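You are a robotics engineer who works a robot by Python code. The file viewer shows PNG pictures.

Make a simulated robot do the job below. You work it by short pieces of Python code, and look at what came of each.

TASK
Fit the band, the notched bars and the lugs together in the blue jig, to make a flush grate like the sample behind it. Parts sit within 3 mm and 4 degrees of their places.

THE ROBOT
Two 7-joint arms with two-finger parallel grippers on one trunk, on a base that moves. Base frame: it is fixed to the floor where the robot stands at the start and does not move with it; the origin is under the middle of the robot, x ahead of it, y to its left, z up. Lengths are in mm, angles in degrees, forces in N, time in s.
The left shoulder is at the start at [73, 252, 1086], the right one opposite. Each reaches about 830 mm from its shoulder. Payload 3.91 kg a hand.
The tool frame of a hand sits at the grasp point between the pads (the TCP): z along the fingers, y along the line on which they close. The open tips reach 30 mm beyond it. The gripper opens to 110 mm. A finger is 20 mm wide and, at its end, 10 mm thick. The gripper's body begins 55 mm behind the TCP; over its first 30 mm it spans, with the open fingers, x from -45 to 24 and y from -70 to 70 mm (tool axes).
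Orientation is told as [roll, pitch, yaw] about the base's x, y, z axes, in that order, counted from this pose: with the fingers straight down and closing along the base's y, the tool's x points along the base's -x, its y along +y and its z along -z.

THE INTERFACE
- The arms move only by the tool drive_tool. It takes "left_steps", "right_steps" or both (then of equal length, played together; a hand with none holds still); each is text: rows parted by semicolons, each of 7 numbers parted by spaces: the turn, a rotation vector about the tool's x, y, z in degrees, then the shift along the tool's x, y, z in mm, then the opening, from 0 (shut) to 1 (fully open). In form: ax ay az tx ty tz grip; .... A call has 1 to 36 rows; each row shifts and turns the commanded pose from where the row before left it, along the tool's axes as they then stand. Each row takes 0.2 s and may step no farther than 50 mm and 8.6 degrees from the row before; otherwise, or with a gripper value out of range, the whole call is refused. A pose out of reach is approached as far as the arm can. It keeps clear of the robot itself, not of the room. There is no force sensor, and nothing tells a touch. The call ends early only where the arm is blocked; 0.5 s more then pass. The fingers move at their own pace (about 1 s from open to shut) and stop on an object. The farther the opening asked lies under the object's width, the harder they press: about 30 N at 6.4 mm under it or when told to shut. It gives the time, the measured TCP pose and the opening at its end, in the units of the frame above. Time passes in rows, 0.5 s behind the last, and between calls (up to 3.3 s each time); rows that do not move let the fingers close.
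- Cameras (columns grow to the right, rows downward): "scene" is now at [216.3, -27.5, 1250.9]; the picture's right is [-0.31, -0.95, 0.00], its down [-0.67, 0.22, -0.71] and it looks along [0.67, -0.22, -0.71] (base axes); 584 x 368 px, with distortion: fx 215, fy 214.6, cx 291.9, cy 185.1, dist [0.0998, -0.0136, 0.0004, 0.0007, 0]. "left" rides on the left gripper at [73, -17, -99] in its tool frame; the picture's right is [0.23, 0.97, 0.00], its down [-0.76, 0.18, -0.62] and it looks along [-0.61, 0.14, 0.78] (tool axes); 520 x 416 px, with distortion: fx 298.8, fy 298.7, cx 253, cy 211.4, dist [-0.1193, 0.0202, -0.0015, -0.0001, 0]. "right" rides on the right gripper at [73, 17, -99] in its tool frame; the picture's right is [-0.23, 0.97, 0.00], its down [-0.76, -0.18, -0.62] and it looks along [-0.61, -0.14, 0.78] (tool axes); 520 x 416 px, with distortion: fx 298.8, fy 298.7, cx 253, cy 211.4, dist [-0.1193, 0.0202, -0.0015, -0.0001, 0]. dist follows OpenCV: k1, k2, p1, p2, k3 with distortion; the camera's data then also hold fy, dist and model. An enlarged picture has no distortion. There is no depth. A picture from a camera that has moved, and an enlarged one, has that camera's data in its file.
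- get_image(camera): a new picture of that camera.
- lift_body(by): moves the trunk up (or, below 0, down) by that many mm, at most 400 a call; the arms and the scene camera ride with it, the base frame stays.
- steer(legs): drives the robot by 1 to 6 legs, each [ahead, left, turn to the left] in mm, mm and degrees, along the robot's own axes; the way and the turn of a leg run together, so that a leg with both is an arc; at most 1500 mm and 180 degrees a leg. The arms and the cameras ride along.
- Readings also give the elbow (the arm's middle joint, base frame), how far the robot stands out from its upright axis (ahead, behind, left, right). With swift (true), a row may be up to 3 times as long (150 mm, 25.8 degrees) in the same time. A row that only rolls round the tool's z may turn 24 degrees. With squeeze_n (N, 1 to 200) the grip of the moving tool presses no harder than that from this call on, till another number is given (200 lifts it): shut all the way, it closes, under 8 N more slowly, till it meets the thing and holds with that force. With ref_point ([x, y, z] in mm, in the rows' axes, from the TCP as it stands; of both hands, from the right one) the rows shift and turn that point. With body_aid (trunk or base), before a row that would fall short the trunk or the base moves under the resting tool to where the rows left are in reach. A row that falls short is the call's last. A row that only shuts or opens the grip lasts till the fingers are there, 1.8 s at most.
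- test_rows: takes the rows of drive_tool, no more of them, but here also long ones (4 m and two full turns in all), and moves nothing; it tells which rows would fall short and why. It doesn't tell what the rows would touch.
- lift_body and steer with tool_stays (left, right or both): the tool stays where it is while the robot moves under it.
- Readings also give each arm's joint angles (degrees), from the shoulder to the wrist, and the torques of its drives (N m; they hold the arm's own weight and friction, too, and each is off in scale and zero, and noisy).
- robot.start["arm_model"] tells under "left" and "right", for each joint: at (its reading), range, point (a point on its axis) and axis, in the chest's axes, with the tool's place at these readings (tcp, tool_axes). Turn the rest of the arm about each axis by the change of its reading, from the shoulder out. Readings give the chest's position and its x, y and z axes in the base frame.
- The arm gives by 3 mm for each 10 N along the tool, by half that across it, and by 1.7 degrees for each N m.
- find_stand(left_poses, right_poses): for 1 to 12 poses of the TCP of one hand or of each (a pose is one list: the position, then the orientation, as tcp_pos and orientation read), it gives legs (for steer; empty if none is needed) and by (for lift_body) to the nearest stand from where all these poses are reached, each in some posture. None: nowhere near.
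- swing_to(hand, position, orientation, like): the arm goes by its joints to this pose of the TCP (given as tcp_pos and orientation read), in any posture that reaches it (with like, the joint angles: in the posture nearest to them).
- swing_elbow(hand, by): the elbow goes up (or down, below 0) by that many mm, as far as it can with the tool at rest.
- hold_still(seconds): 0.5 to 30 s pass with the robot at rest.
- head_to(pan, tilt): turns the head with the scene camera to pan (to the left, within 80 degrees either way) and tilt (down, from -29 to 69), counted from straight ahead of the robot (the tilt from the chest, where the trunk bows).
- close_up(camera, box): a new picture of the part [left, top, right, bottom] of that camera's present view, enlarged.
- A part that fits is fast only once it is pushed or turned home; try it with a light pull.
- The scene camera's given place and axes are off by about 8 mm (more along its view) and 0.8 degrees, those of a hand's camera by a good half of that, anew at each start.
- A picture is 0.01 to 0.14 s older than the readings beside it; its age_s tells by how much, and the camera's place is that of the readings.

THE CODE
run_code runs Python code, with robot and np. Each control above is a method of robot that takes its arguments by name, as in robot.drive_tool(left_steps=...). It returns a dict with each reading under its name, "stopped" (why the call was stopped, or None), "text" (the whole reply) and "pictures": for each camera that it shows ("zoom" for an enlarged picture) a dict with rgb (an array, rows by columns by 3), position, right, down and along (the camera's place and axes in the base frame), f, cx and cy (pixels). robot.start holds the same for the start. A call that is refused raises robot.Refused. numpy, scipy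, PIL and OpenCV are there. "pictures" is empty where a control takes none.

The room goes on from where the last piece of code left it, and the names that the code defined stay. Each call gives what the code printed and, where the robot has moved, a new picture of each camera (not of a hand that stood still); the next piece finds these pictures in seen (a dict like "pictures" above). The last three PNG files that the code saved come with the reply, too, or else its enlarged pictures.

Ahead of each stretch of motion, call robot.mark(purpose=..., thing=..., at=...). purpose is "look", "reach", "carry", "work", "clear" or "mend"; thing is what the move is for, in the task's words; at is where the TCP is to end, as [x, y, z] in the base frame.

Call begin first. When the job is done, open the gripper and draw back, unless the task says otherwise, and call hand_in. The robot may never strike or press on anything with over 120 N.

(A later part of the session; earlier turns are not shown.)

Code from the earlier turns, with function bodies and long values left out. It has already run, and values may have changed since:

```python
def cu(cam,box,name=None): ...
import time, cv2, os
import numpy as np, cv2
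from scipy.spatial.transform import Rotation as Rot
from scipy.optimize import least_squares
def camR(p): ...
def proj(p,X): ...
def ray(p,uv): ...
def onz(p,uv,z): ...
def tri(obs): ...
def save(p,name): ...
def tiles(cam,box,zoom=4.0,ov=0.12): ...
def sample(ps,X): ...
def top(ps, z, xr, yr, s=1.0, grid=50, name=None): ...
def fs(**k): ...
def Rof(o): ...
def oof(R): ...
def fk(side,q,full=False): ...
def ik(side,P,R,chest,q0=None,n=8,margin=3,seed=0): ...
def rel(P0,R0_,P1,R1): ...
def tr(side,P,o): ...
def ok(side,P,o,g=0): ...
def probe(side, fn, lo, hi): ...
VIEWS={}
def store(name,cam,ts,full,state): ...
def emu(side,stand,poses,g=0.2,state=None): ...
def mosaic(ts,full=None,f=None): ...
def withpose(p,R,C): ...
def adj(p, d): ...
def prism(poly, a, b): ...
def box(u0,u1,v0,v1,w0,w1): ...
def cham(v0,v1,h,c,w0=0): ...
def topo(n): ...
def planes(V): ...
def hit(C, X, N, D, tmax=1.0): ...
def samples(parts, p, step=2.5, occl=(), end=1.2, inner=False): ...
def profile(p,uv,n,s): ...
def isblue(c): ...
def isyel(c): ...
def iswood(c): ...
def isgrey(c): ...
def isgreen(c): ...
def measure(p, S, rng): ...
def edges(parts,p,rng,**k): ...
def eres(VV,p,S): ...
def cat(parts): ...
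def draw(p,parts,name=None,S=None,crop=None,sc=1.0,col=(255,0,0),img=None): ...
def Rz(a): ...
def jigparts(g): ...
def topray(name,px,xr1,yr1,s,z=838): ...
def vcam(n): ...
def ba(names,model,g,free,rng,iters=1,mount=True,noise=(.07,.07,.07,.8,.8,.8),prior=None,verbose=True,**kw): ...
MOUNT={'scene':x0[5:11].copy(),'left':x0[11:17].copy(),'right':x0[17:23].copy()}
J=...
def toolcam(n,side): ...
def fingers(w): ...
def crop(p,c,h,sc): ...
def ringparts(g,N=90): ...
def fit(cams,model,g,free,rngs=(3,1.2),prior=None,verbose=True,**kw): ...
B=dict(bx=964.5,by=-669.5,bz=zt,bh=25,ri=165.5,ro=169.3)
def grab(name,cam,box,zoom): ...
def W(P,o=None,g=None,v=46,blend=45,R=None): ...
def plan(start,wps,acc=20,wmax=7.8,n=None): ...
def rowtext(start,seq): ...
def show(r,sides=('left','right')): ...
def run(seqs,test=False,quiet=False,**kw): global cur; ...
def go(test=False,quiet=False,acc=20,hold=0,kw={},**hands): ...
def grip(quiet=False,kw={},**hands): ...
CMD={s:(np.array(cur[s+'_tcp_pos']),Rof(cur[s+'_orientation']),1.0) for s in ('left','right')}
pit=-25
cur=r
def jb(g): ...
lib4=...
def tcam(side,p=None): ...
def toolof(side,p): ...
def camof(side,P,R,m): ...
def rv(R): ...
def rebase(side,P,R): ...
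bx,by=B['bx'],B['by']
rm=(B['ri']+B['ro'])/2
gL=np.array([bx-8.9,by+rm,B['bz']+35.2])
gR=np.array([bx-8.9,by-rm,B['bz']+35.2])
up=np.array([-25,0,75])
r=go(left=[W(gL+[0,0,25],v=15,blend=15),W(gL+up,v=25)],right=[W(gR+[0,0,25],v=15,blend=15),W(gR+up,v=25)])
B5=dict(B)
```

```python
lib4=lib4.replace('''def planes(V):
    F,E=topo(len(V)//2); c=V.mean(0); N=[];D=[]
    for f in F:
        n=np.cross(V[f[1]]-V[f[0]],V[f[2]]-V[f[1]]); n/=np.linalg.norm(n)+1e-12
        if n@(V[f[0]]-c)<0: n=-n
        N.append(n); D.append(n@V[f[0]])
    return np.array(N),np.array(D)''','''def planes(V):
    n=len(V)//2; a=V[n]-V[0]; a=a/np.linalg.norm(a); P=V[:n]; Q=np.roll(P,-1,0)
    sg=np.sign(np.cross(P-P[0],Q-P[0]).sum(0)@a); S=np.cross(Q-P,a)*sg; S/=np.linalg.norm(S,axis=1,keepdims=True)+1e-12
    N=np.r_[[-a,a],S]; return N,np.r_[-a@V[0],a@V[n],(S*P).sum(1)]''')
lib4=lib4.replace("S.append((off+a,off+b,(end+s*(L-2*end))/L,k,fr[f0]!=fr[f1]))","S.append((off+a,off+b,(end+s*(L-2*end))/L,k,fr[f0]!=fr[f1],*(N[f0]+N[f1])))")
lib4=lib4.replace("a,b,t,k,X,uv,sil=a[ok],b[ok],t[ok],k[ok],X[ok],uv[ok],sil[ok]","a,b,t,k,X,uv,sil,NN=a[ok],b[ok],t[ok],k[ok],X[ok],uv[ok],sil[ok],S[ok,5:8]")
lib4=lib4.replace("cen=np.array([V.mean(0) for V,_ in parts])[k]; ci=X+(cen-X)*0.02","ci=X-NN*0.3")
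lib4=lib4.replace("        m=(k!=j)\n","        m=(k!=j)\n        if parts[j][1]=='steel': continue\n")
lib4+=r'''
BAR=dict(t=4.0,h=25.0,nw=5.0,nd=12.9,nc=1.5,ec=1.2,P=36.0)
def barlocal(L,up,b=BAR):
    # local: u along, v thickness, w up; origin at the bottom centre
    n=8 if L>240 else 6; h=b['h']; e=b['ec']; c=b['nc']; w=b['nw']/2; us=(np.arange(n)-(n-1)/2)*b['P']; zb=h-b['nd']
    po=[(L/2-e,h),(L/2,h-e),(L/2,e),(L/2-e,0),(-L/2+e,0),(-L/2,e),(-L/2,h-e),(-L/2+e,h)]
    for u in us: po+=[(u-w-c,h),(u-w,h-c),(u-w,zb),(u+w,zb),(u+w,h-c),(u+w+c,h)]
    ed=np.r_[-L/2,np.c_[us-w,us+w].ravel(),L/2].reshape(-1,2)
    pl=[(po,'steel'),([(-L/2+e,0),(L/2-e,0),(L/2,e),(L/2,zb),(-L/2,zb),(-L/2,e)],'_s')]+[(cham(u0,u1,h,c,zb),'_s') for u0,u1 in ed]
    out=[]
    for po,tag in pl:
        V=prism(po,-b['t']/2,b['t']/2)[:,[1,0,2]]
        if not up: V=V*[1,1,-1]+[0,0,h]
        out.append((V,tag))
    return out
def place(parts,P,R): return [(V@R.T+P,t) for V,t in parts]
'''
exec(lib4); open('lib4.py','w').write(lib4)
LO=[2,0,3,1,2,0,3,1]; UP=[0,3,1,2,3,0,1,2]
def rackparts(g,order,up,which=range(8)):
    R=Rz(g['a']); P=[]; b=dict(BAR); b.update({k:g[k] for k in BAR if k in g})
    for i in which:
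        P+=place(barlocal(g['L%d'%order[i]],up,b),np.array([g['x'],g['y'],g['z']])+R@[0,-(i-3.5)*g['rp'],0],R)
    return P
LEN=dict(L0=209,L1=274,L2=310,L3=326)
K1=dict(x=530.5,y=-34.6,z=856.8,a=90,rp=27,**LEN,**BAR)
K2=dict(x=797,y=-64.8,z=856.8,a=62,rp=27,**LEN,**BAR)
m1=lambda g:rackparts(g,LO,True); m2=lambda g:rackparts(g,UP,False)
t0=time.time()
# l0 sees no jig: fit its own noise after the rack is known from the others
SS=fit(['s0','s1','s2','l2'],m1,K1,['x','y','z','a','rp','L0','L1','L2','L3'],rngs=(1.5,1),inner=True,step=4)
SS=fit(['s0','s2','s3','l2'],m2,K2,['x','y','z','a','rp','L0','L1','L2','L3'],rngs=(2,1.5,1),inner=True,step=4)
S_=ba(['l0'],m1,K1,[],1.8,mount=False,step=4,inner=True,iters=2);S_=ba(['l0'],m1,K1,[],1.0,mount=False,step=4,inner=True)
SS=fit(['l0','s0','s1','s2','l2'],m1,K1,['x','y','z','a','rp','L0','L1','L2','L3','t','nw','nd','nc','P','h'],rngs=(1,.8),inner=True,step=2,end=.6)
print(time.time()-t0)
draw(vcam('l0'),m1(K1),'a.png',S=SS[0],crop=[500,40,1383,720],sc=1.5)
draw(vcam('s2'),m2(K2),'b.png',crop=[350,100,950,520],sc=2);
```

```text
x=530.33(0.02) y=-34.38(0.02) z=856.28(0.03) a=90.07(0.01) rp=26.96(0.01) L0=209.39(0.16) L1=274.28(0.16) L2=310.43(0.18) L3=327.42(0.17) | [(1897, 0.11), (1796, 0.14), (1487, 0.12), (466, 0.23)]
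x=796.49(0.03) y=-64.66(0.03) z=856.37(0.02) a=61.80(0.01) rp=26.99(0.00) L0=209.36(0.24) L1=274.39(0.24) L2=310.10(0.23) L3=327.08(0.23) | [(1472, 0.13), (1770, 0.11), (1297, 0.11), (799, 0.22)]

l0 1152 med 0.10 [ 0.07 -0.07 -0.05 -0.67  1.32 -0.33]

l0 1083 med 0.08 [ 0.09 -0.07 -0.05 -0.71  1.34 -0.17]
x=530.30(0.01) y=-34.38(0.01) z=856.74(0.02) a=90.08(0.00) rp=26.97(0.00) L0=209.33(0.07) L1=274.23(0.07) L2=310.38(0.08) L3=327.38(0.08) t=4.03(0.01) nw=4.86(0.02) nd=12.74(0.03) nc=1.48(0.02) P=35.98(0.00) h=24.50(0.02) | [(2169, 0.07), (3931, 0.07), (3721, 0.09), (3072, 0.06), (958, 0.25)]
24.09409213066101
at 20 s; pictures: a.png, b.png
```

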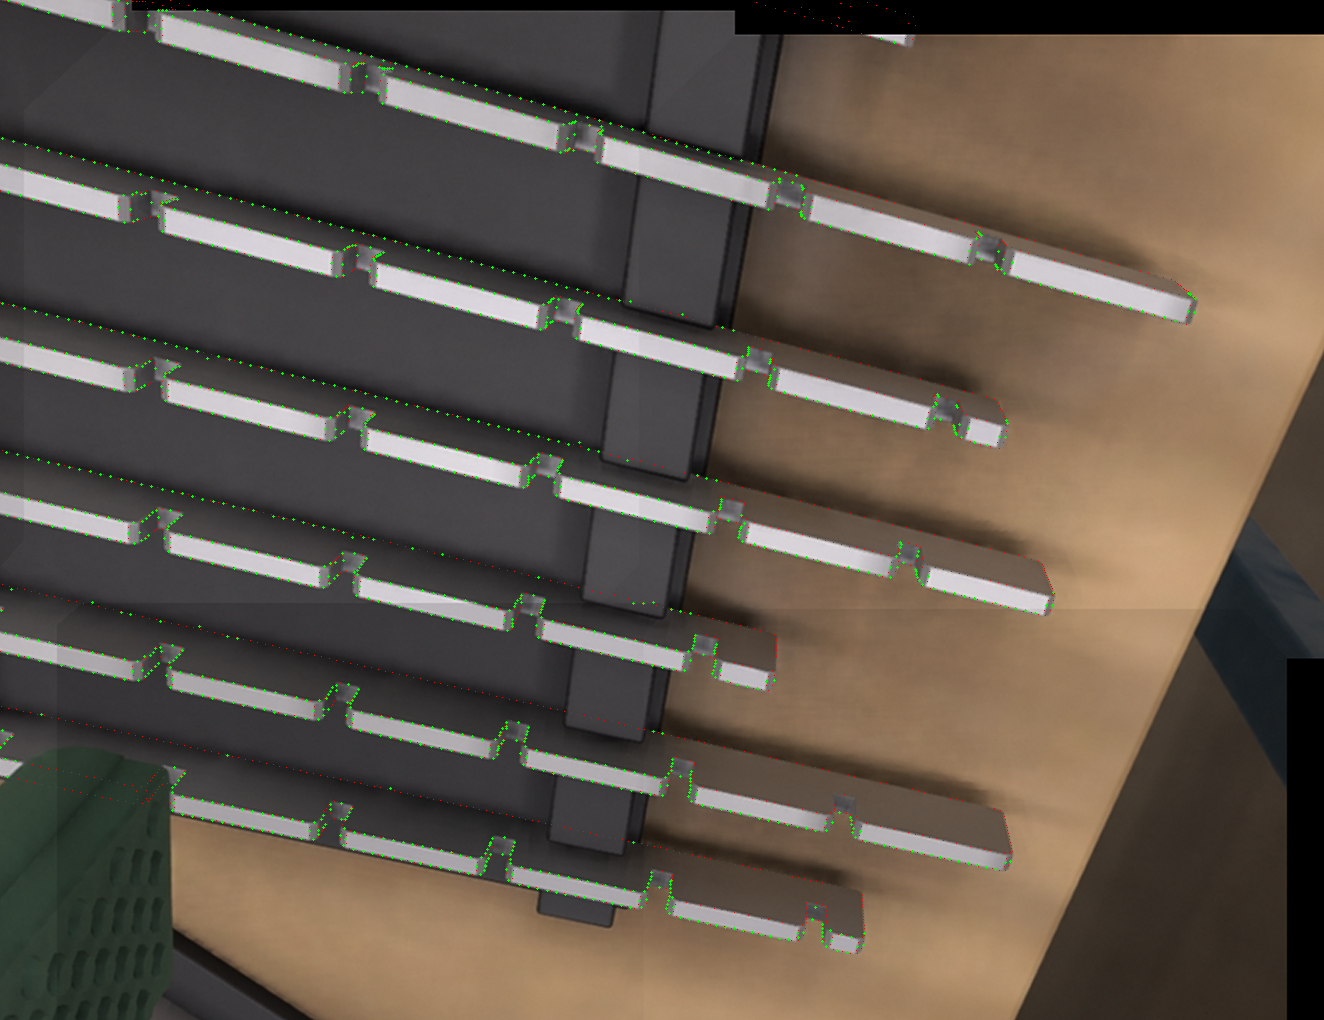

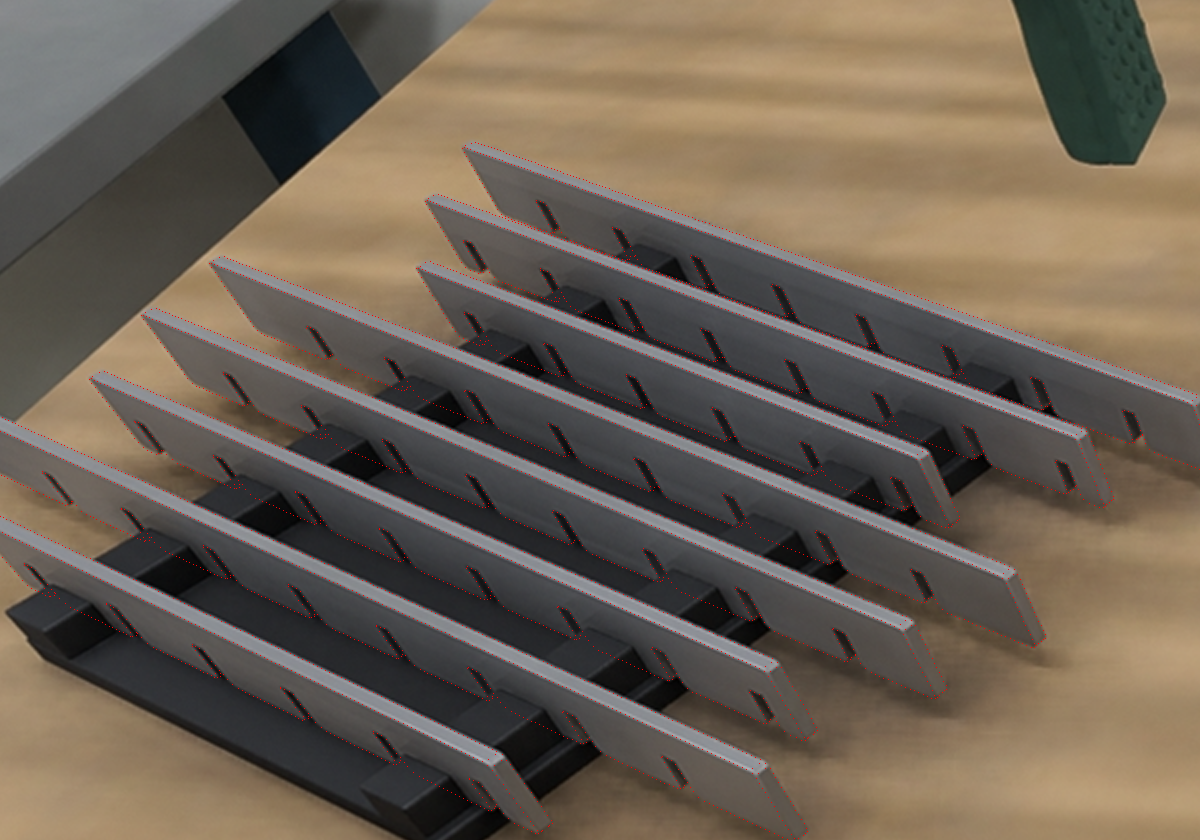

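```python
BAR.update(nw=4.85,nd=12.8,nc=1.5,h=24.9); LL=[209.45,274.4,310.5,327.45]
def basepose(r):
    A=np.array(r['chest axes']); h=np.degrees(np.arctan2(-A[1,0],A[1,1])); c=np.array(r['chest position'])
    return np.r_[c[:2]-(Rz(h)@[57,0,0])[:2],h]
def emu(side,stand,poses,g=0.15):
    b=basepose(cur); P,R=CMD[side][:2]; rows=[]
    for q in poses:
        Q=Rz(b[2]-stand[2]); P1=Q@(np.array(q[:3],float)-[stand[0],stand[1],0])+[b[0],b[1],0]; R1=Q@Rof(q[3:])
        rows.append(' '.join('%.2f'%x for x in rel(P,R,P1,R1))+' %g'%g); P,R=P1,R1
    return robot.test_rows(**{side+'_steps':';'.join(rows)})['text']
def jw(x,y,z=0): return np.array([J['x'],J['y'],J['z']])+Rz(J['yaw'])@[x,y,z]
def rackpos(K,i): return np.array([K['x'],K['y'],K['z']])+Rz(K['a'])@[0,-(i-3.5)*K['rp'],0]
print(basepose(cur))
jy=J['yaw']
for stand in ([60,-490,0],[85,-500,0],[60,-520,0],[100,-520,0],[70,-490,-4.7]):
    print(stand)
    for yw in (90,-90):
        ps=[[*jw(0,168,40),0,-25,0]]
        for i,sl in ((0,-126),(7,126)):
            a=rackpos(K1,i); b=jw(0,sl)
            ps+=[[a[0],a[1],950,0,0,yw],[a[0],a[1],897,0,0,yw],[a[0],a[1],960,0,0,yw],[b[0],b[1],950,0,0,jy],[b[0],b[1],897,0,0,jy],[b[0],b[1],950,0,0,jy]]
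        print(' low',yw,emu('left',stand,ps)[:170])
    print(' band R',emu('right',stand,[[*jw(-9,-168,100),0,-25,0],[*jw(-9,-168,35),0,-25,0]])[:170])
```

```text
[ 223.60052696 -638.14509773    0.24637033]
[60, -490, 0]
 low 90 every row is in reach
 low -90 every row is in reach
 band R every row is in reach
[85, -500, 0]
 low 90 every row is in reach
 low -90 every row is in reach
 band R every row is in reach
[60, -520, 0]
 low 90 every row is in reach
 low -90 every row is in reach
 band R every row is in reach
[100, -520, 0]
 low 90 every row is in reach
 low -90 every row is in reach
 band R every row is in reach
[70, -490, -4.7]
 low 90 every row is in reach
 low -90 every row is in reach
 band R every row is in reach
at 20 s; pictures: scene
```

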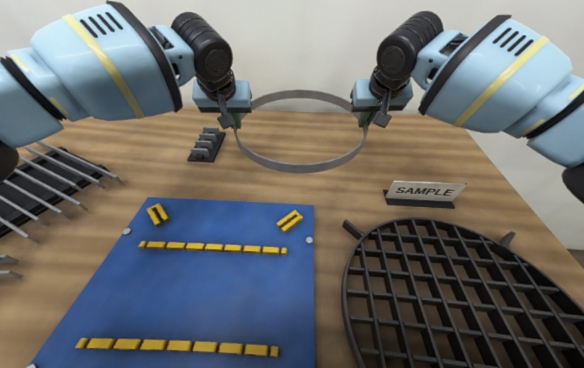

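```python
robot.mark(purpose='carry',thing='band',at=[552,-324,893])
b0=basepose(cur)
r=robot.steer(legs=[[-153,143,0]]); cur=r; b1=basepose(r); print(b0,b1,r['stopped'])
def ride(b0,b1):
    Q=Rz(b1[2]-b0[2])
    for s in CMD: P,R,g=CMD[s]; CMD[s]=(Q@(P-[b0[0],b0[1],0])+[b1[0],b1[1],0],Q@R,g)
    return Q
ride(b0,b1); show(r)
bc=(CMD['left'][0]+CMD['right'][0])/2+[8.9,0,-35.2-1.4]; print(bc)
```

```text
[ 223.60052696 -638.14509773    0.24637033] [  70.80168969 -495.83888699    0.44116878] None
left [780.2, -361.4, 958.8] [0.2, -24.9, 0.4] open 3.6 | vs cmd [ 1.7 -4.1 -0.1] [0.18 0.1  0.29] q [126.5, 19.1, -92.6, 65.7, 76.7, -74.9, 48.9] tq [25.39, -2.54, 10.03, -0.27, -0.2, 1.27, 0.02]
right [781.2, -696.4, 957.5] [-0.2, -25.2, 0.1] open 3.4 | vs cmd [ 1.5 -3.5 -1.4] [-0.18 -0.2  -0.18] q [117.8, 27.9, -77.1, 70.4, 66.7, -81.3, 41.8] tq [24.06, -1.5, 9.15, 2.47, -0.11, 0.94, 0.07]
[ 787.98648271 -525.13187833  922.34340837]
at 22 s; pictures: scene, right, left
```

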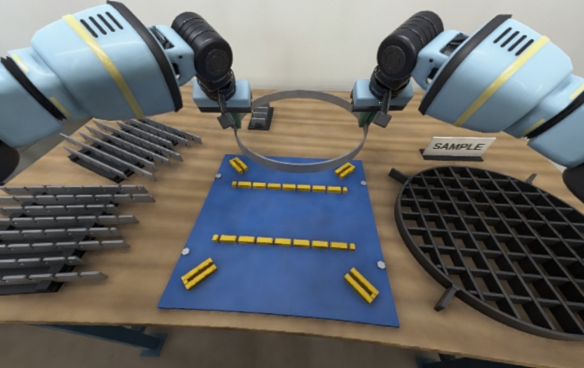

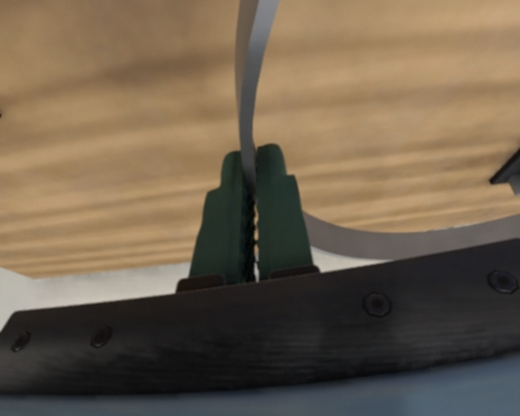

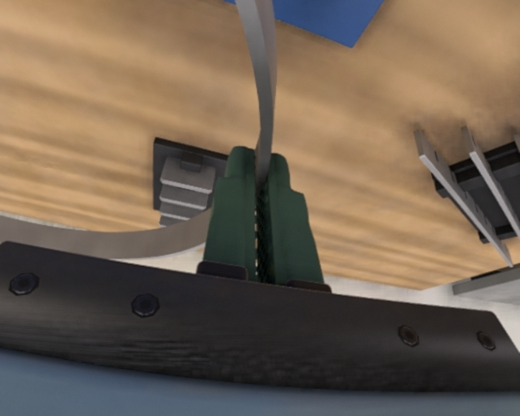

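```python
def bandview(name,box,guess,rngs=(5,3,1.5,1)):
    grab(name,'scene',box,4)
    ba([name],jigparts,J,[],2.5,mount=False,step=4,verbose=False); ba([name],jigparts,J,[],1.0,mount=False,step=3)
    Bq=dict(B); Bq.update(bx=guess[0],by=guess[1],bz=guess[2],rx=0,ry=0)
    SS=fit([name],ringparts,Bq,['bx','by','bz','rx','ry'],rngs=rngs,step=6)
    return Bq
B6=bandview('s6',[155,85,405,330],bc)
d=np.array([J['x'],J['y'],J['z']+20])-[B6['bx'],B6['by'],B6['bz']]; print(d)
robot.mark(purpose='carry',thing='band',at=[float(x) for x in CMD['left'][0]+d-[0,0,20]])
r=go(**{s:[W(CMD[s][0]+d+[0,0,30],v=35,blend=(80,28)),W(CMD[s][0]+d,v=20)] for s in CMD},acc=14)
B7=bandview('s7',[155,140,405,330],[J['x'],J['y'],J['z']+20],rngs=(3,1.5,1))
print(np.array([B7['bx'],B7['by'],B7['bz']])-[J['x'],J['y'],J['z']])
draw(vcam('s7'),ringparts(B7),'a.png');
```

```text
s6 710 med 0.06 [ 0.01 -0.01  0.    0.31 -0.09  0.59]
bx=788.95(0.15) by=-528.11(0.05) bz=922.53(0.11) rx=-0.09(0.02) ry=0.15(0.02) | [(224, 0.06)]
[-228.38489174   36.12898116  -45.69512319]
left [550.9, -324.9, 913.6] [0.4, -25.1, 0.5] open 3.6 | vs cmd [ 0.8 -3.7  0.4] [ 0.36 -0.1   0.47] q [125.3, 45.1, -96.2, 127.6, 66.0, -83.1, 84.9] tq [17.01, -3.54, 10.32, -0.21, -0.53, 1.29, -0.06]
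right [553.0, -660.5, 911.4] [-0.4, -25.2, 0.3] open 3.4 | vs cmd [ 1.7 -3.7 -1.8] [-0.36 -0.2  -0.06] q [109.9, 44.4, -79.5, 127.6, 60.9, -93.6, 80.2] tq [16.18, -1.64, 9.47, 1.57, -0.57, 1.15, 0.13]

s7 617 med 0.07 [ 0.02 -0.03  0.    0.34  0.09  0.31]
bx=559.45(0.05) by=-492.49(0.04) bz=877.12(0.10) rx=0.13(0.03) ry=0.08(0.03) | [(233, 0.05)]
[-1.11858747 -0.50031252 20.28718293]
at 25 s; pictures: scene, right, left, a.png
```

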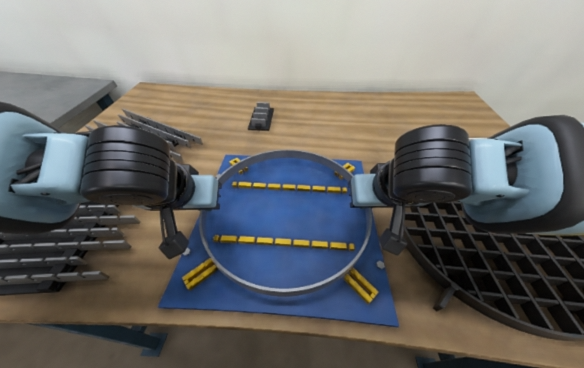

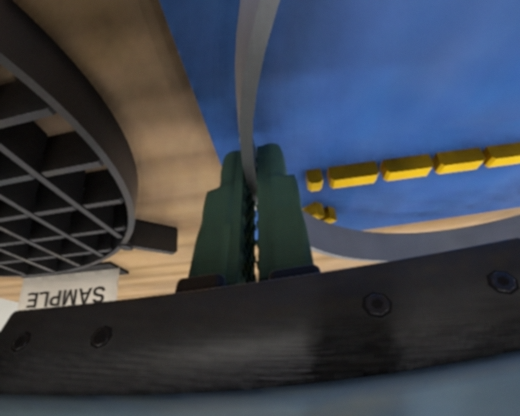

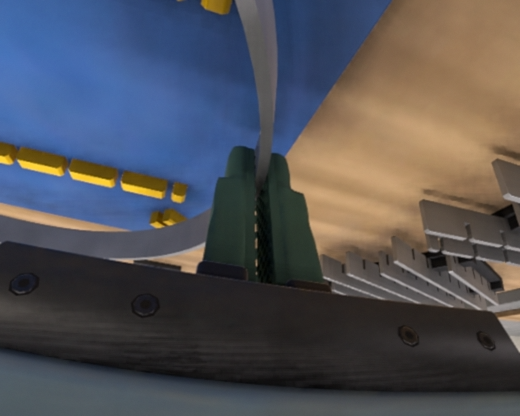

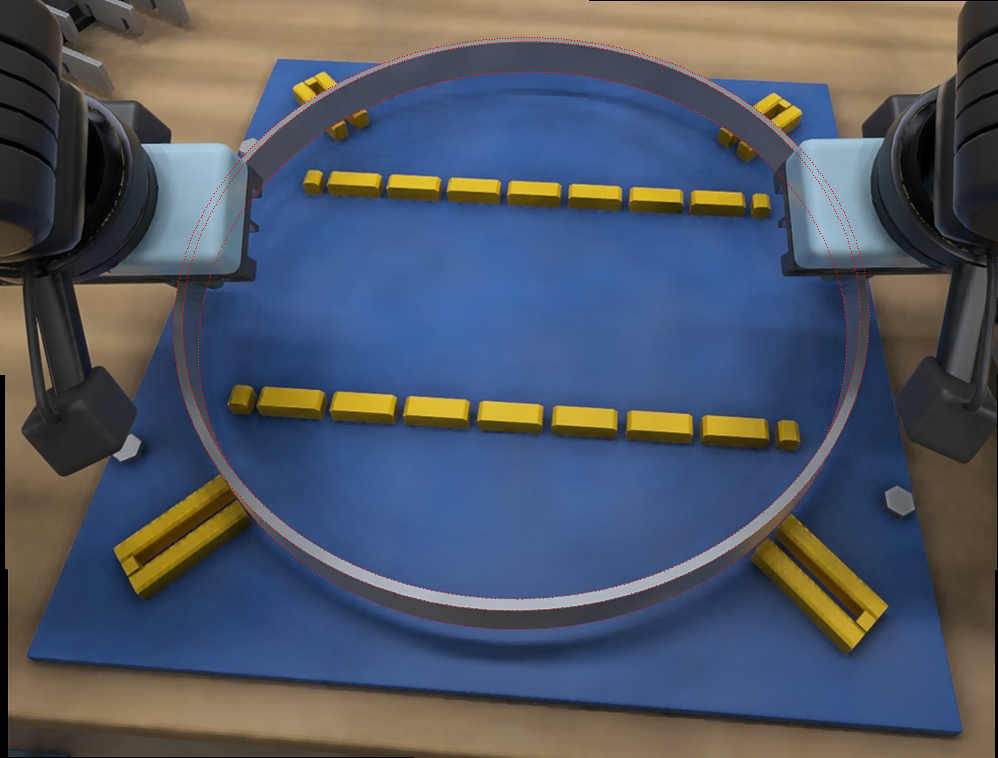

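```python
d=np.array([J['x'],J['y'],J['z']])-[B7['bx'],B7['by'],B7['bz']]; dxy=d*[1,1,0]
r=go(**{s:[W(CMD[s][0]+dxy+[0,0,-3],v=4,blend=1),W(CMD[s][0]+d+[0,0,6],v=4)] for s in CMD},acc=6)
B8=bandview('s8',[155,140,405,330],[J['x'],J['y'],J['z']+6],rngs=(3,1.5,1))
print(np.array([B8['bx'],B8['by'],B8['bz']])-[J['x'],J['y'],J['z']])
draw(vcam('s8'),ringparts(B8),'a.png');
```

```text
left [553.0, -324.3, 899.6] [0.4, -24.9, 0.2] open 3.6 | vs cmd [ 1.8 -3.6  0.6] [0.36 0.1  0.17] q [123.7, 45.1, -97.1, 127.0, 63.9, -82.2, 84.7] tq [16.93, -4.3, 10.52, -0.05, -0.7, 1.69, 0.12]
right [554.1, -658.8, 896.2] [-0.3, -25.2, 0.0] open 3.4 | vs cmd [ 1.7 -2.5 -2.8] [-0.27 -0.2  -0.32] q [108.3, 44.2, -80.4, 127.2, 58.7, -92.5, 80.4] tq [16.47, -1.78, 9.24, 2.44, -0.56, 1.41, -0.01]

s8 614 med 0.07 [ 0.01 -0.03 -0.    0.28 -0.03  0.39]
bx=561.15(0.05) by=-491.42(0.04) bz=863.04(0.10) rx=0.23(0.03) ry=0.18(0.03) | [(229, 0.04)]
[0.58880977 0.56116952 6.20012924]
at 26 s; pictures: scene, right, left, a.png
```

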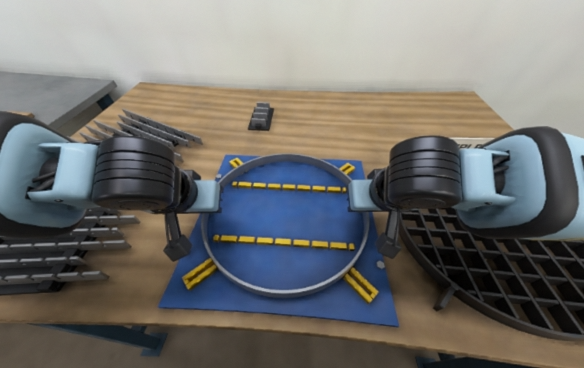

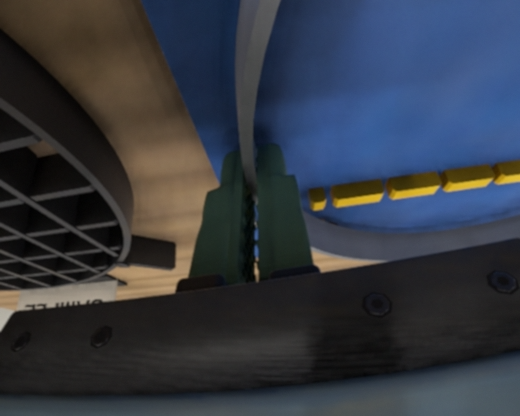

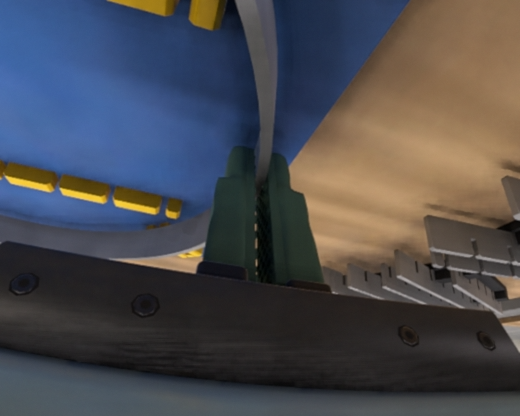

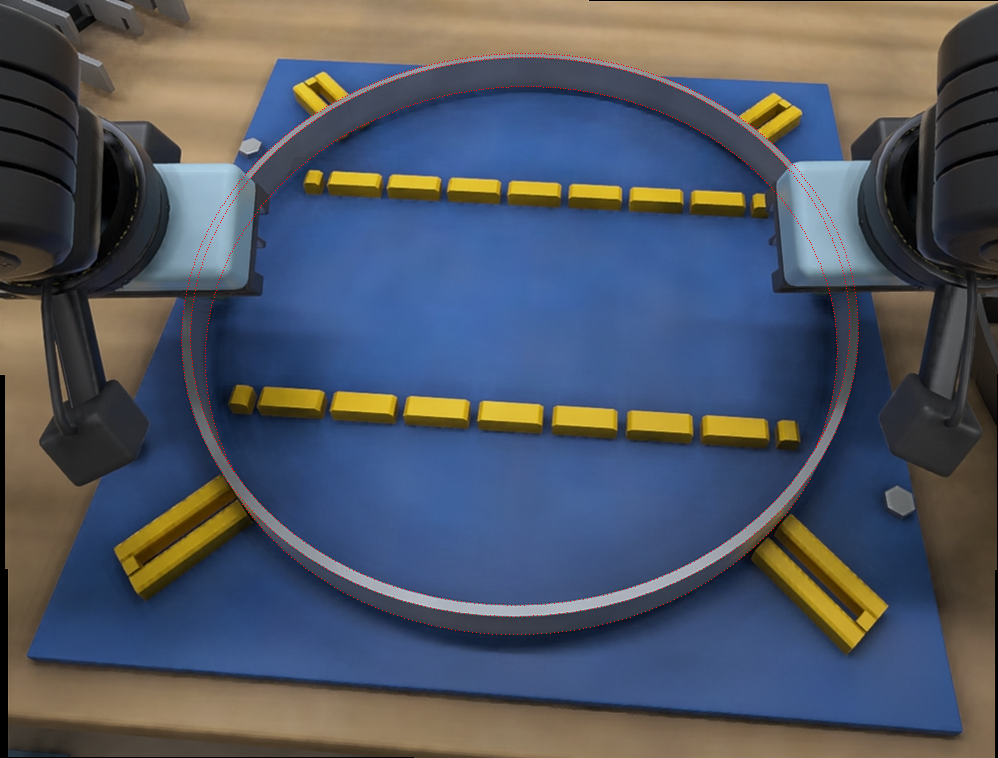

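```python
d=np.array([J['x'],J['y'],J['z']])-[B8['bx'],B8['by'],B8['bz']]; dxy=d*[1,1,0]*0.9
r=go(**{s:[W(CMD[s][0]+dxy+[0,0,-2],v=3,blend=.5),W(CMD[s][0]+dxy+[0,0,d[2]-1.2],v=3)] for s in CMD},acc=6)
B9=bandview('s9',[155,140,405,330],[J['x'],J['y'],J['z']],rngs=(3,1.5,1))
print(np.array([B9['bx'],B9['by'],B9['bz']])-[J['x'],J['y'],J['z']])
```

```text
left [551.6, -324.8, 893.0] [0.2, -25.0, 0.4] open 3.6 | vs cmd [ 0.9 -3.6  1.4] [0.18 0.   0.29] q [122.7, 45.1, -97.5, 127.2, 62.6, -81.8, 85.2] tq [16.2, -3.89, 9.79, 0.44, -0.44, 1.38, 0.11]
right [554.9, -660.2, 890.7] [-0.4, -25.2, 0.1] open 3.4 | vs cmd [ 3.  -3.4 -0.9] [-0.36 -0.2  -0.26] q [107.5, 44.3, -80.8, 127.3, 57.5, -92.1, 80.5] tq [15.38, -0.37, 8.67, 2.4, -0.28, 1.12, 0.01]

s9 619 med 0.07 [ 0.01 -0.03 -0.    0.36  0.04  0.41]
bx=560.55(0.05) by=-491.83(0.04) bz=856.56(0.10) rx=0.01(0.03) ry=-0.02(0.03) | [(231, 0.04)]
[-0.01168485  0.15304038 -0.27384551]
at 27 s; pictures: scene, right, left, 445_zoom.png, 446_zoom.png, 447_zoom.png
```

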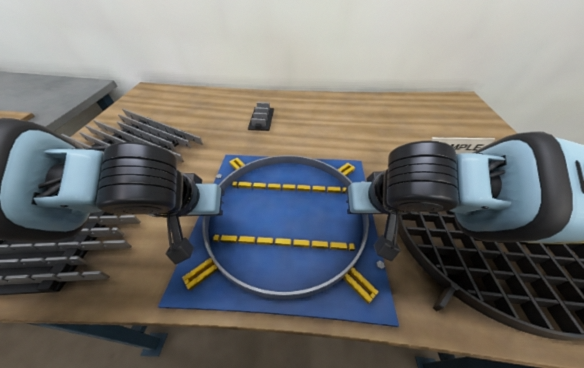

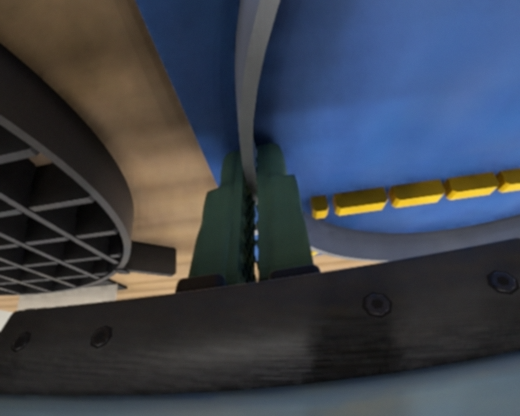

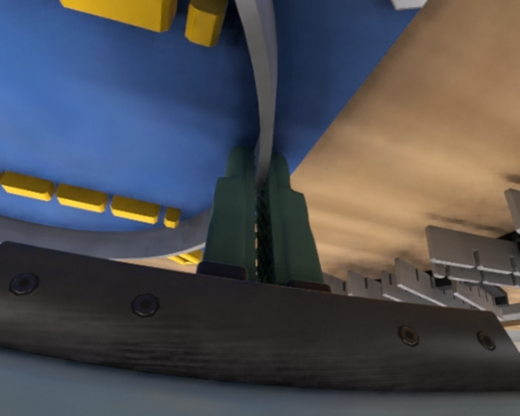

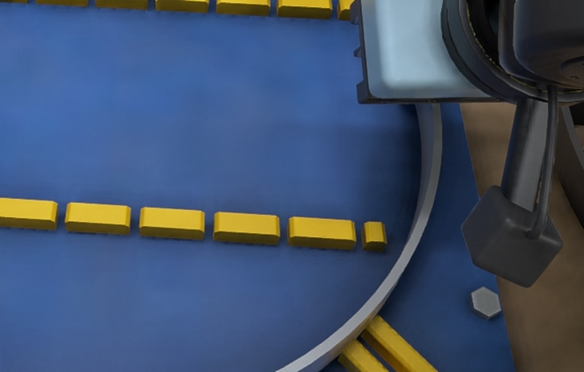

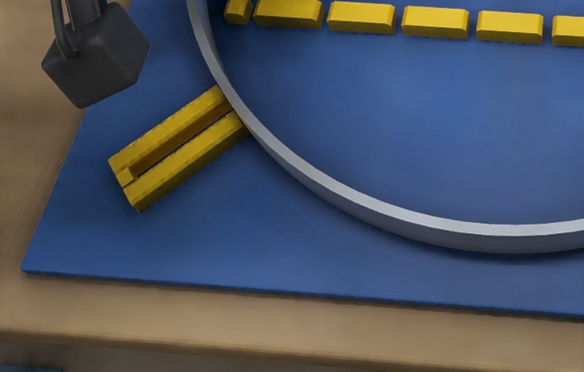

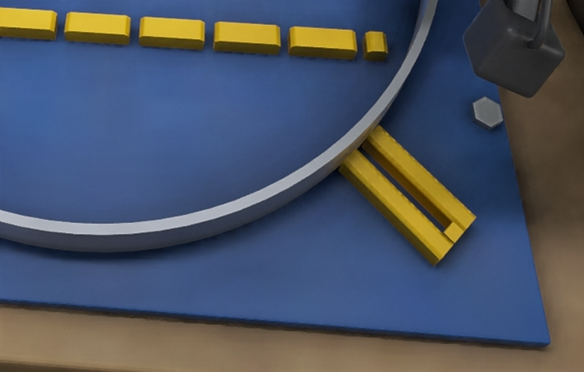

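```python
grab('l9','left',[60,0,460,285],2.6); grab('r9','right',[120,0,520,285],2.6)
B.update(bx=B9['bx'],by=B9['by'],bz=J['z'])
G=dict(J); G.update(B)
ba(['l9','r9'],jb,G,[],2.5,mount=False,step=3,iters=2,verbose=False); ba(['l9','r9'],jb,G,[],1.0,mount=False,step=3)
for s,n in (('left','l9'),('right','r9')):
    P,R=toolof(s,vcam(n)); print(s,P.round(1),oof(R).round(2),(P-CMD[s][0]).round(1),rv(R@CMD[s][1].T).round(2))
GO=17/110
a=rackpos(K1,0); GZ=41.0   # TCP above the bar's bottom: tips 14 mm down its sides
hovL=a+[0,0,GZ+30]
wl=[W(CMD['left'][0]+[0,0,70],blend=(40,60),v=30),W(hovL+[0,0,25],[0,0,K1['a']],blend=(70,24)),W(hovL,v=25)]
wr=[W(CMD['right'][0]+[0,0,70],blend=(40,60),v=30),W([460,-850,1050],[0,-20,70])]
go(test=True,left=wl,right=wr)
```

```text
l9 244 med 0.06 [ 0.01  0.04  0.03 -0.26  1.07 -0.45]
r9 255 med 0.06 [-0.06 -0.02 -0.04  0.09  0.23 -1.13]
left [ 550.6 -324.7  891.8] [  0.24 -25.18   0.46] [-0.1 -3.4  0.2] [ 0.22 -0.18  0.37]
right [ 552.4 -659.2  890.8] [ -0.43 -25.23   0.15] [ 0.6 -2.4 -0.8] [-0.39 -0.23 -0.23]
17 rows: every row is in reach
at 27 s; pictures: scene, 458_zoom.png, 459_zoom.png, 460_zoom.png
```

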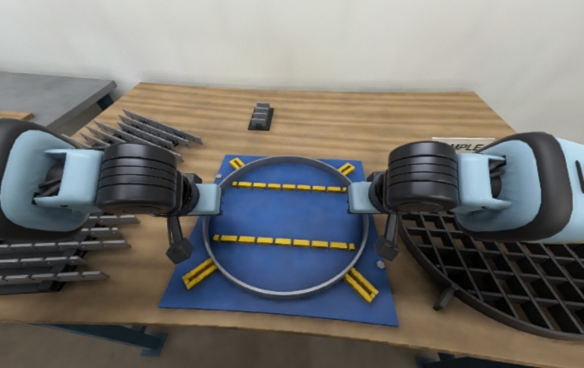

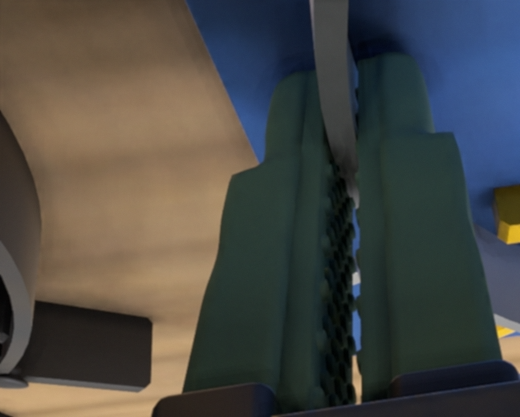

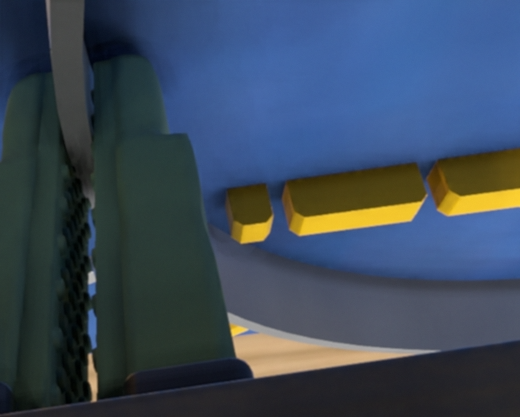

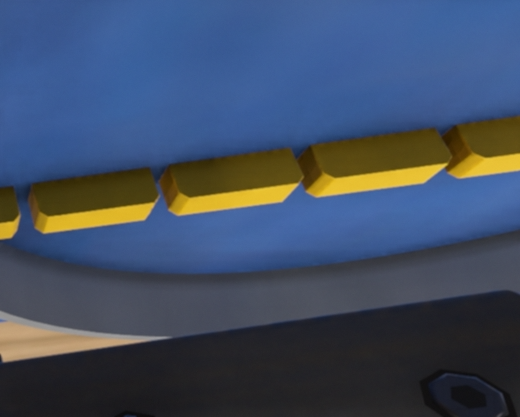

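```python
for s,n in (('left','l9'),('right','r9')):
    P,R=toolof(s,vcam(n)); rebase(s,P-[0,0,0.8],CMD[s][1])
robot.mark(purpose='clear',thing='band',at=[float(x) for x in CMD['left'][0]+[0,0,70]])
r=grip(left=GO,right=GO)
wl=[W(CMD['left'][0]+[0,0,70],blend=(40,60),v=30),W(hovL+[0,0,25],[0,0,K1['a']],blend=(70,24)),W(hovL,v=25)]
wr=[W(CMD['right'][0]+[0,0,70],blend=(40,60),v=30),W([460,-850,1050],[0,-20,70])]
robot.mark(purpose='reach',thing='notched bar',at=[float(x) for x in hovL-[0,0,30]])
r=go(left=wl,right=wr)
B10=bandview('s10',[155,140,405,330],[J['x'],J['y'],J['z']],rngs=(2,1))
print(np.array([B10['bx'],B10['by'],B10['bz']])-[J['x'],J['y'],J['z']])
grab('l10','left',[60,0,460,285],2.6); grab('r10','right',[0,0,520,285],3)
draw(vcam('l10'),m1(K1),'a.png'); draw(vcam('r10'),jb(G),'b.png',sc=.8);
```

```text
left [551.5, -326.8, 892.0] [0.2, -25.0, 0.4] open 16.8 | vs cmd [ 0.9 -2.1  1. ] [0.18 0.   0.29] q [122.7, 44.7, -97.5, 127.1, 62.5, -81.8, 85.4] tq [15.08, -0.79, 8.27, -0.4, -0.4, 0.26, 0.0]
right [554.6, -658.1, 890.0] [-0.4, -25.2, 0.1] open 16.7 | vs cmd [2.2 1.1 0. ] [-0.36 -0.2  -0.26] q [107.5, 44.0, -80.9, 127.0, 57.4, -92.0, 80.5] tq [14.19, 1.95, 7.65, 0.74, -0.42, 0.11, -0.04]
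left [434.6, -38.3, 929.6] [-0.1, -0.1, 90.2] open 16.8 | vs cmd [-1.3 -3.8  1.9] [ 0.1  -0.1   0.12] q [125.0, 92.6, -88.8, 122.9, 92.8, -94.9, 120.2] tq [6.7, -1.84, 8.44, -0.69, -0.03, 0.32, -0.03]
right [460.1, -849.7, 1050.2] [-0.3, -19.7, 69.9] open 16.7 | vs cmd [0.1 0.3 0.2] [-0.38 -0.16 -0.2 ] q [115.1, 83.7, -57.0, 122.8, 114.0, -95.5, -25.1] tq [8.41, 1.41, 7.03, -0.84, 0.03, 0.24, 0.05]

s10 647 med 0.06 [ 0.   -0.03  0.    0.24 -0.05  0.58]
bx=560.53(0.05) by=-491.89(0.04) bz=856.60(0.08) rx=0.03(0.03) ry=-0.02(0.03) | [(264, 0.04)]
[-0.03921697  0.09306664 -0.23979099]
at 32 s; pictures: scene, right, left, a.png, b.png
```

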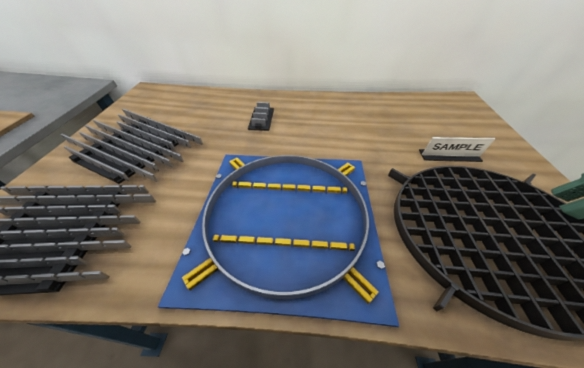

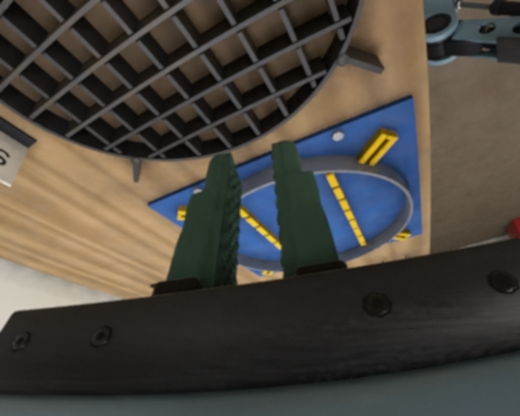

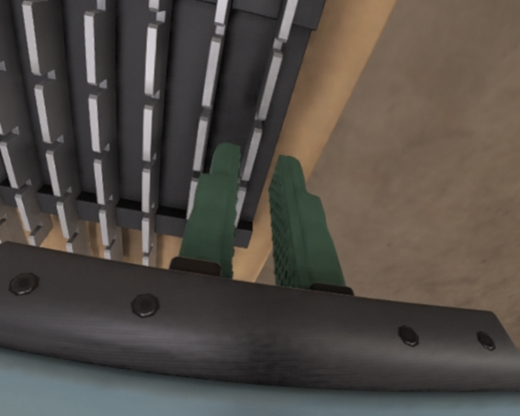

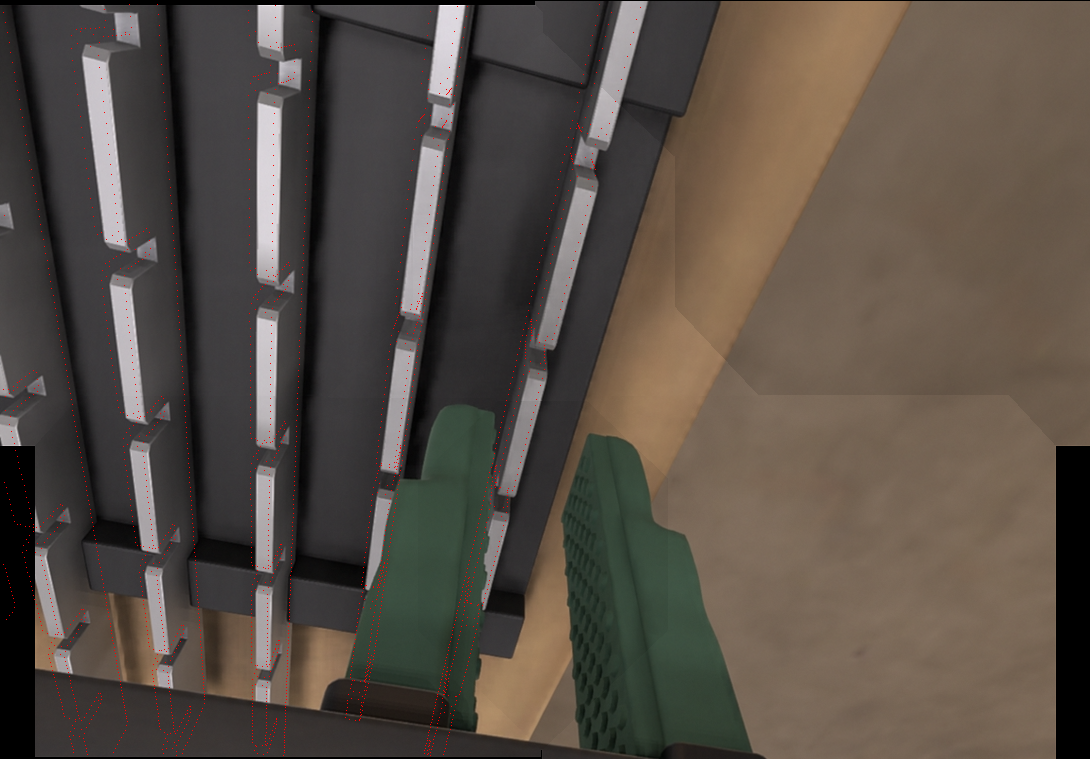

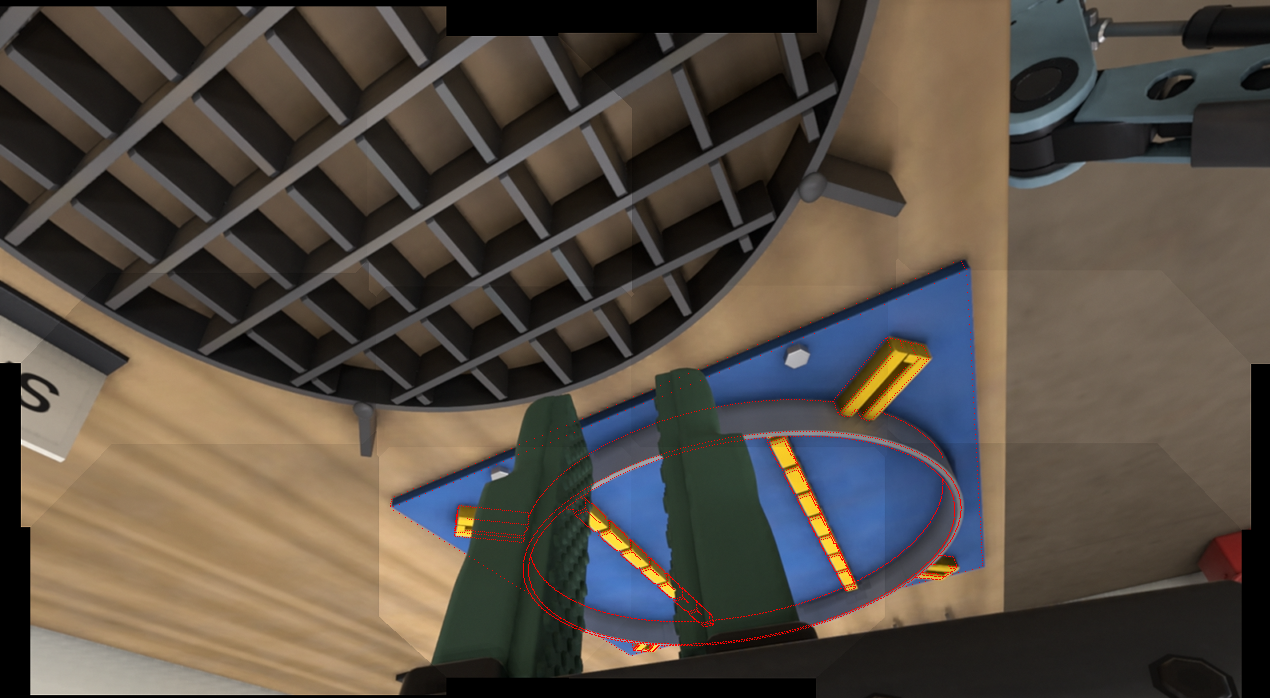

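```python
lib9=r'''
from scipy.ndimage import gaussian_filter
def gripocc(P,R,w):
    q=[box(-10.5,10.5,w/2-.3,w/2+11,10,30.5),box(-10.5,10.5,-w/2-11,-w/2+.3,10,30.5),box(-11,11,w/2-.3,w/2+17,-60,12),box(-11,11,-w/2-17,-w/2+.3,-60,12),box(-14,14,-w/2-20,w/2+20,-60,-42),box(-46,27,-110,110,-86,-53)]
    return [V@R.T+P for V in q]
def gradimg(m):
    if 'gx' not in m:
        im=cv2.GaussianBlur(np.sqrt(m['rgb'].astype(np.float32)),(0,0),1.6)
        m['gx']=cv2.Sobel(im,cv2.CV_32F,1,0)/8; m['gy']=cv2.Sobel(im,cv2.CV_32F,0,1)/8
    return m['gx'],m['gy']
def coarse(m,p,parts,shifts,occl=(),only=None,step=4):
    # best shift of the parts in the world
    S=samples(parts,p,step=step,occl=occl,inner=True); VV=cat(parts)
    X=VV[S['a']]*(1-S['t'][:,None])+VV[S['b']]*S['t'][:,None]; n=S['n']
    if len(X)<10: return np.zeros(3),0
    gx,gy=gradimg(m); uv=proj(p,X[None]+shifts[:,None]).astype(np.float32)
    g=cv2.remap(gx,uv[...,0],uv[...,1],cv2.INTER_LINEAR)*n[None,:,0,None]+cv2.remap(gy,uv[...,0],uv[...,1],cv2.INTER_LINEAR)*n[None,:,1,None]
    sc=np.minimum(np.linalg.norm(g,axis=2),0.7).mean(1); i=sc.argmax()
    return shifts[i],sc[i]
def grid(rx,ry,rz,s=0.7,R=np.eye(3)):
    ax=[np.arange(-np.floor(r/s),np.floor(r/s)+1)*s for r in (rx,ry,rz)]
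    return np.stack(np.meshgrid(*ax,indexing='ij'),-1).reshape(-1,3)@R.T
class Body:
    def __init__(s,local,P,R,sd=(3,3,3,1,1,1)):
        s.local=local; s.P=np.array(P,float); s.R=np.array(R); s.sd=np.array(sd,float); s.P0=s.P.copy(); s.R0=s.R.copy(); s.x=np.zeros(6); s.V=cat(local)
    def pose(s,x): return s.P0+s.R0@x[:3], s.R0@Rot.from_rotvec(np.radians(x[3:])).as_matrix()
    def set(s,x): s.x=np.array(x); s.P,s.R=s.pose(s.x)
    def parts(s): return place(s.local,s.P,s.R)
def solve(names,static,bodies=(),occl=(),rngs=(1.5,.8),step=3,noise=(.12,.12,.12,1.5,1.5,1.5),fixed=(),verbose=True):
    noise=np.array(noise); fv=[n for n in names if n not in fixed]; VS=cat(static) if static else np.zeros((0,3)); nb=len(bodies)
    for rng in rngs:
        parts=list(static)+[q for b in bodies for q in b.parts()]
        SS={n:edges(parts,vcam(n),rng,step=step,occl=occl,inner=True) for n in names}
        for n in names:
            S=SS[n]; ok=~(np.isin(S['tag'],['y','plate'])&~S['sil']); SS[n]={k:v[ok] for k,v in S.items()}
        x=np.concatenate([b.x for b in bodies]+[VIEWS[n].get('d',np.zeros(6)) for n in fv])
        def f(x,w=None):
            VV=[VS]
            for i,b in enumerate(bodies): P,R=b.pose(x[6*i:6*i+6]); VV.append(b.V@R.T+P)
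            VV=np.concatenate(VV); r=[]
            for n in names:
                v=VIEWS[n]; d=x[6*(nb+fv.index(n)):][:6] if n in fv else v.get('d',np.zeros(6))
                if len(SS[n]['a']): r.append(eres(VV,adj(v['m'],MOUNT[v['cam']]+d),SS[n]))
            r=np.concatenate(r)
            if w is None: return r
            return np.r_[r*w,x/np.concatenate([b.sd for b in bodies]+[noise]*len(fv))]
        for k in range(4):
            r=f(x); sg=max(0.1,1.5*np.median(np.abs(r))); w=1/np.sqrt(1+(r/(2*sg))**2)/sg/3
            s=least_squares(f,x,args=(w,),method='lm',max_nfev=4*len(x)+4); x=s.x
        for i,b in enumerate(bodies): b.set(x[6*i:6*i+6])
        for i,n in enumerate(fv): VIEWS[n]['d']=x[6*(nb+i):][:6].copy()
    sd=np.sqrt(np.diag(np.linalg.inv(s.jac.T@s.jac)))
    VV=cat(list(static)+[q for b in bodies for q in b.parts()]); info={}
    for i,b in enumerate(bodies): b.err=sd[6*i:6*i+6]
    for n in names:
        S=SS[n]
        if not len(S['a']): continue
        r=np.abs(eres(VV,vcam(n),S)); db=S['a']>=len(VS)
        info[n]=(int((~db).sum()),round(float(np.median(r[~db])),2) if (~db).any() else None,int(db.sum()),round(float(np.median(r[db])),2) if db.any() else None)
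        if verbose: print('  ',n,'static n,med / body n,med',info[n],'d',VIEWS[n].get('d',np.zeros(6)).round(2))
    return SS,info
def locate(n,static,occl=(),r=(3.5,3.5,2.8),verbose=True,**k):
    v=VIEWS[n]; p=vcam(n); sh,sc=coarse(v['m'],p,static,grid(*r),occl)
    v['d']=v.get('d',np.zeros(6))+np.r_[0,0,0,-camR(p)@sh]
    return solve([n],static,occl=occl,verbose=verbose,**k)
'''
exec(lib9); open('lib9.py','w').write(lib9)
for K in (K1,K2): K.update(BAR); K.update(L0=LL[0],L1=LL[1],L2=LL[2],L3=LL[3]); K['z']=856.4
t0=time.time()
P,R=toolof('left',vcam('l10')); print(P,oof(R))
SS,_=locate('l10',rackparts(K1,LO,True,range(6)),gripocc(P,R,17)); print(time.time()-t0)
P,R=toolof('left',vcam('l10')); print(P.round(2),oof(R).round(2),(P-CMD['left'][0]).round(2),rv(R@CMD['left'][1].T).round(2))
draw(vcam('l10'),m1(K1),'a.png',S=SS['l10']);
```

```text
[433.84446421 -36.41402719 927.22108075] [-0.05104198 -0.18497146 90.1123494 ]
   l10 static n,med / body n,med (531, 0.05, 0, None) d [-0.02  0.12 -0.04 -0.88 -1.15 -1.78]
0.7661380767822266
[434.93 -38.2  927.91] [ 0.02 -0.19 90.22] [-0.96 -3.7   0.18] [0.19 0.02 0.14]
at 32 s; pictures: a.png
```

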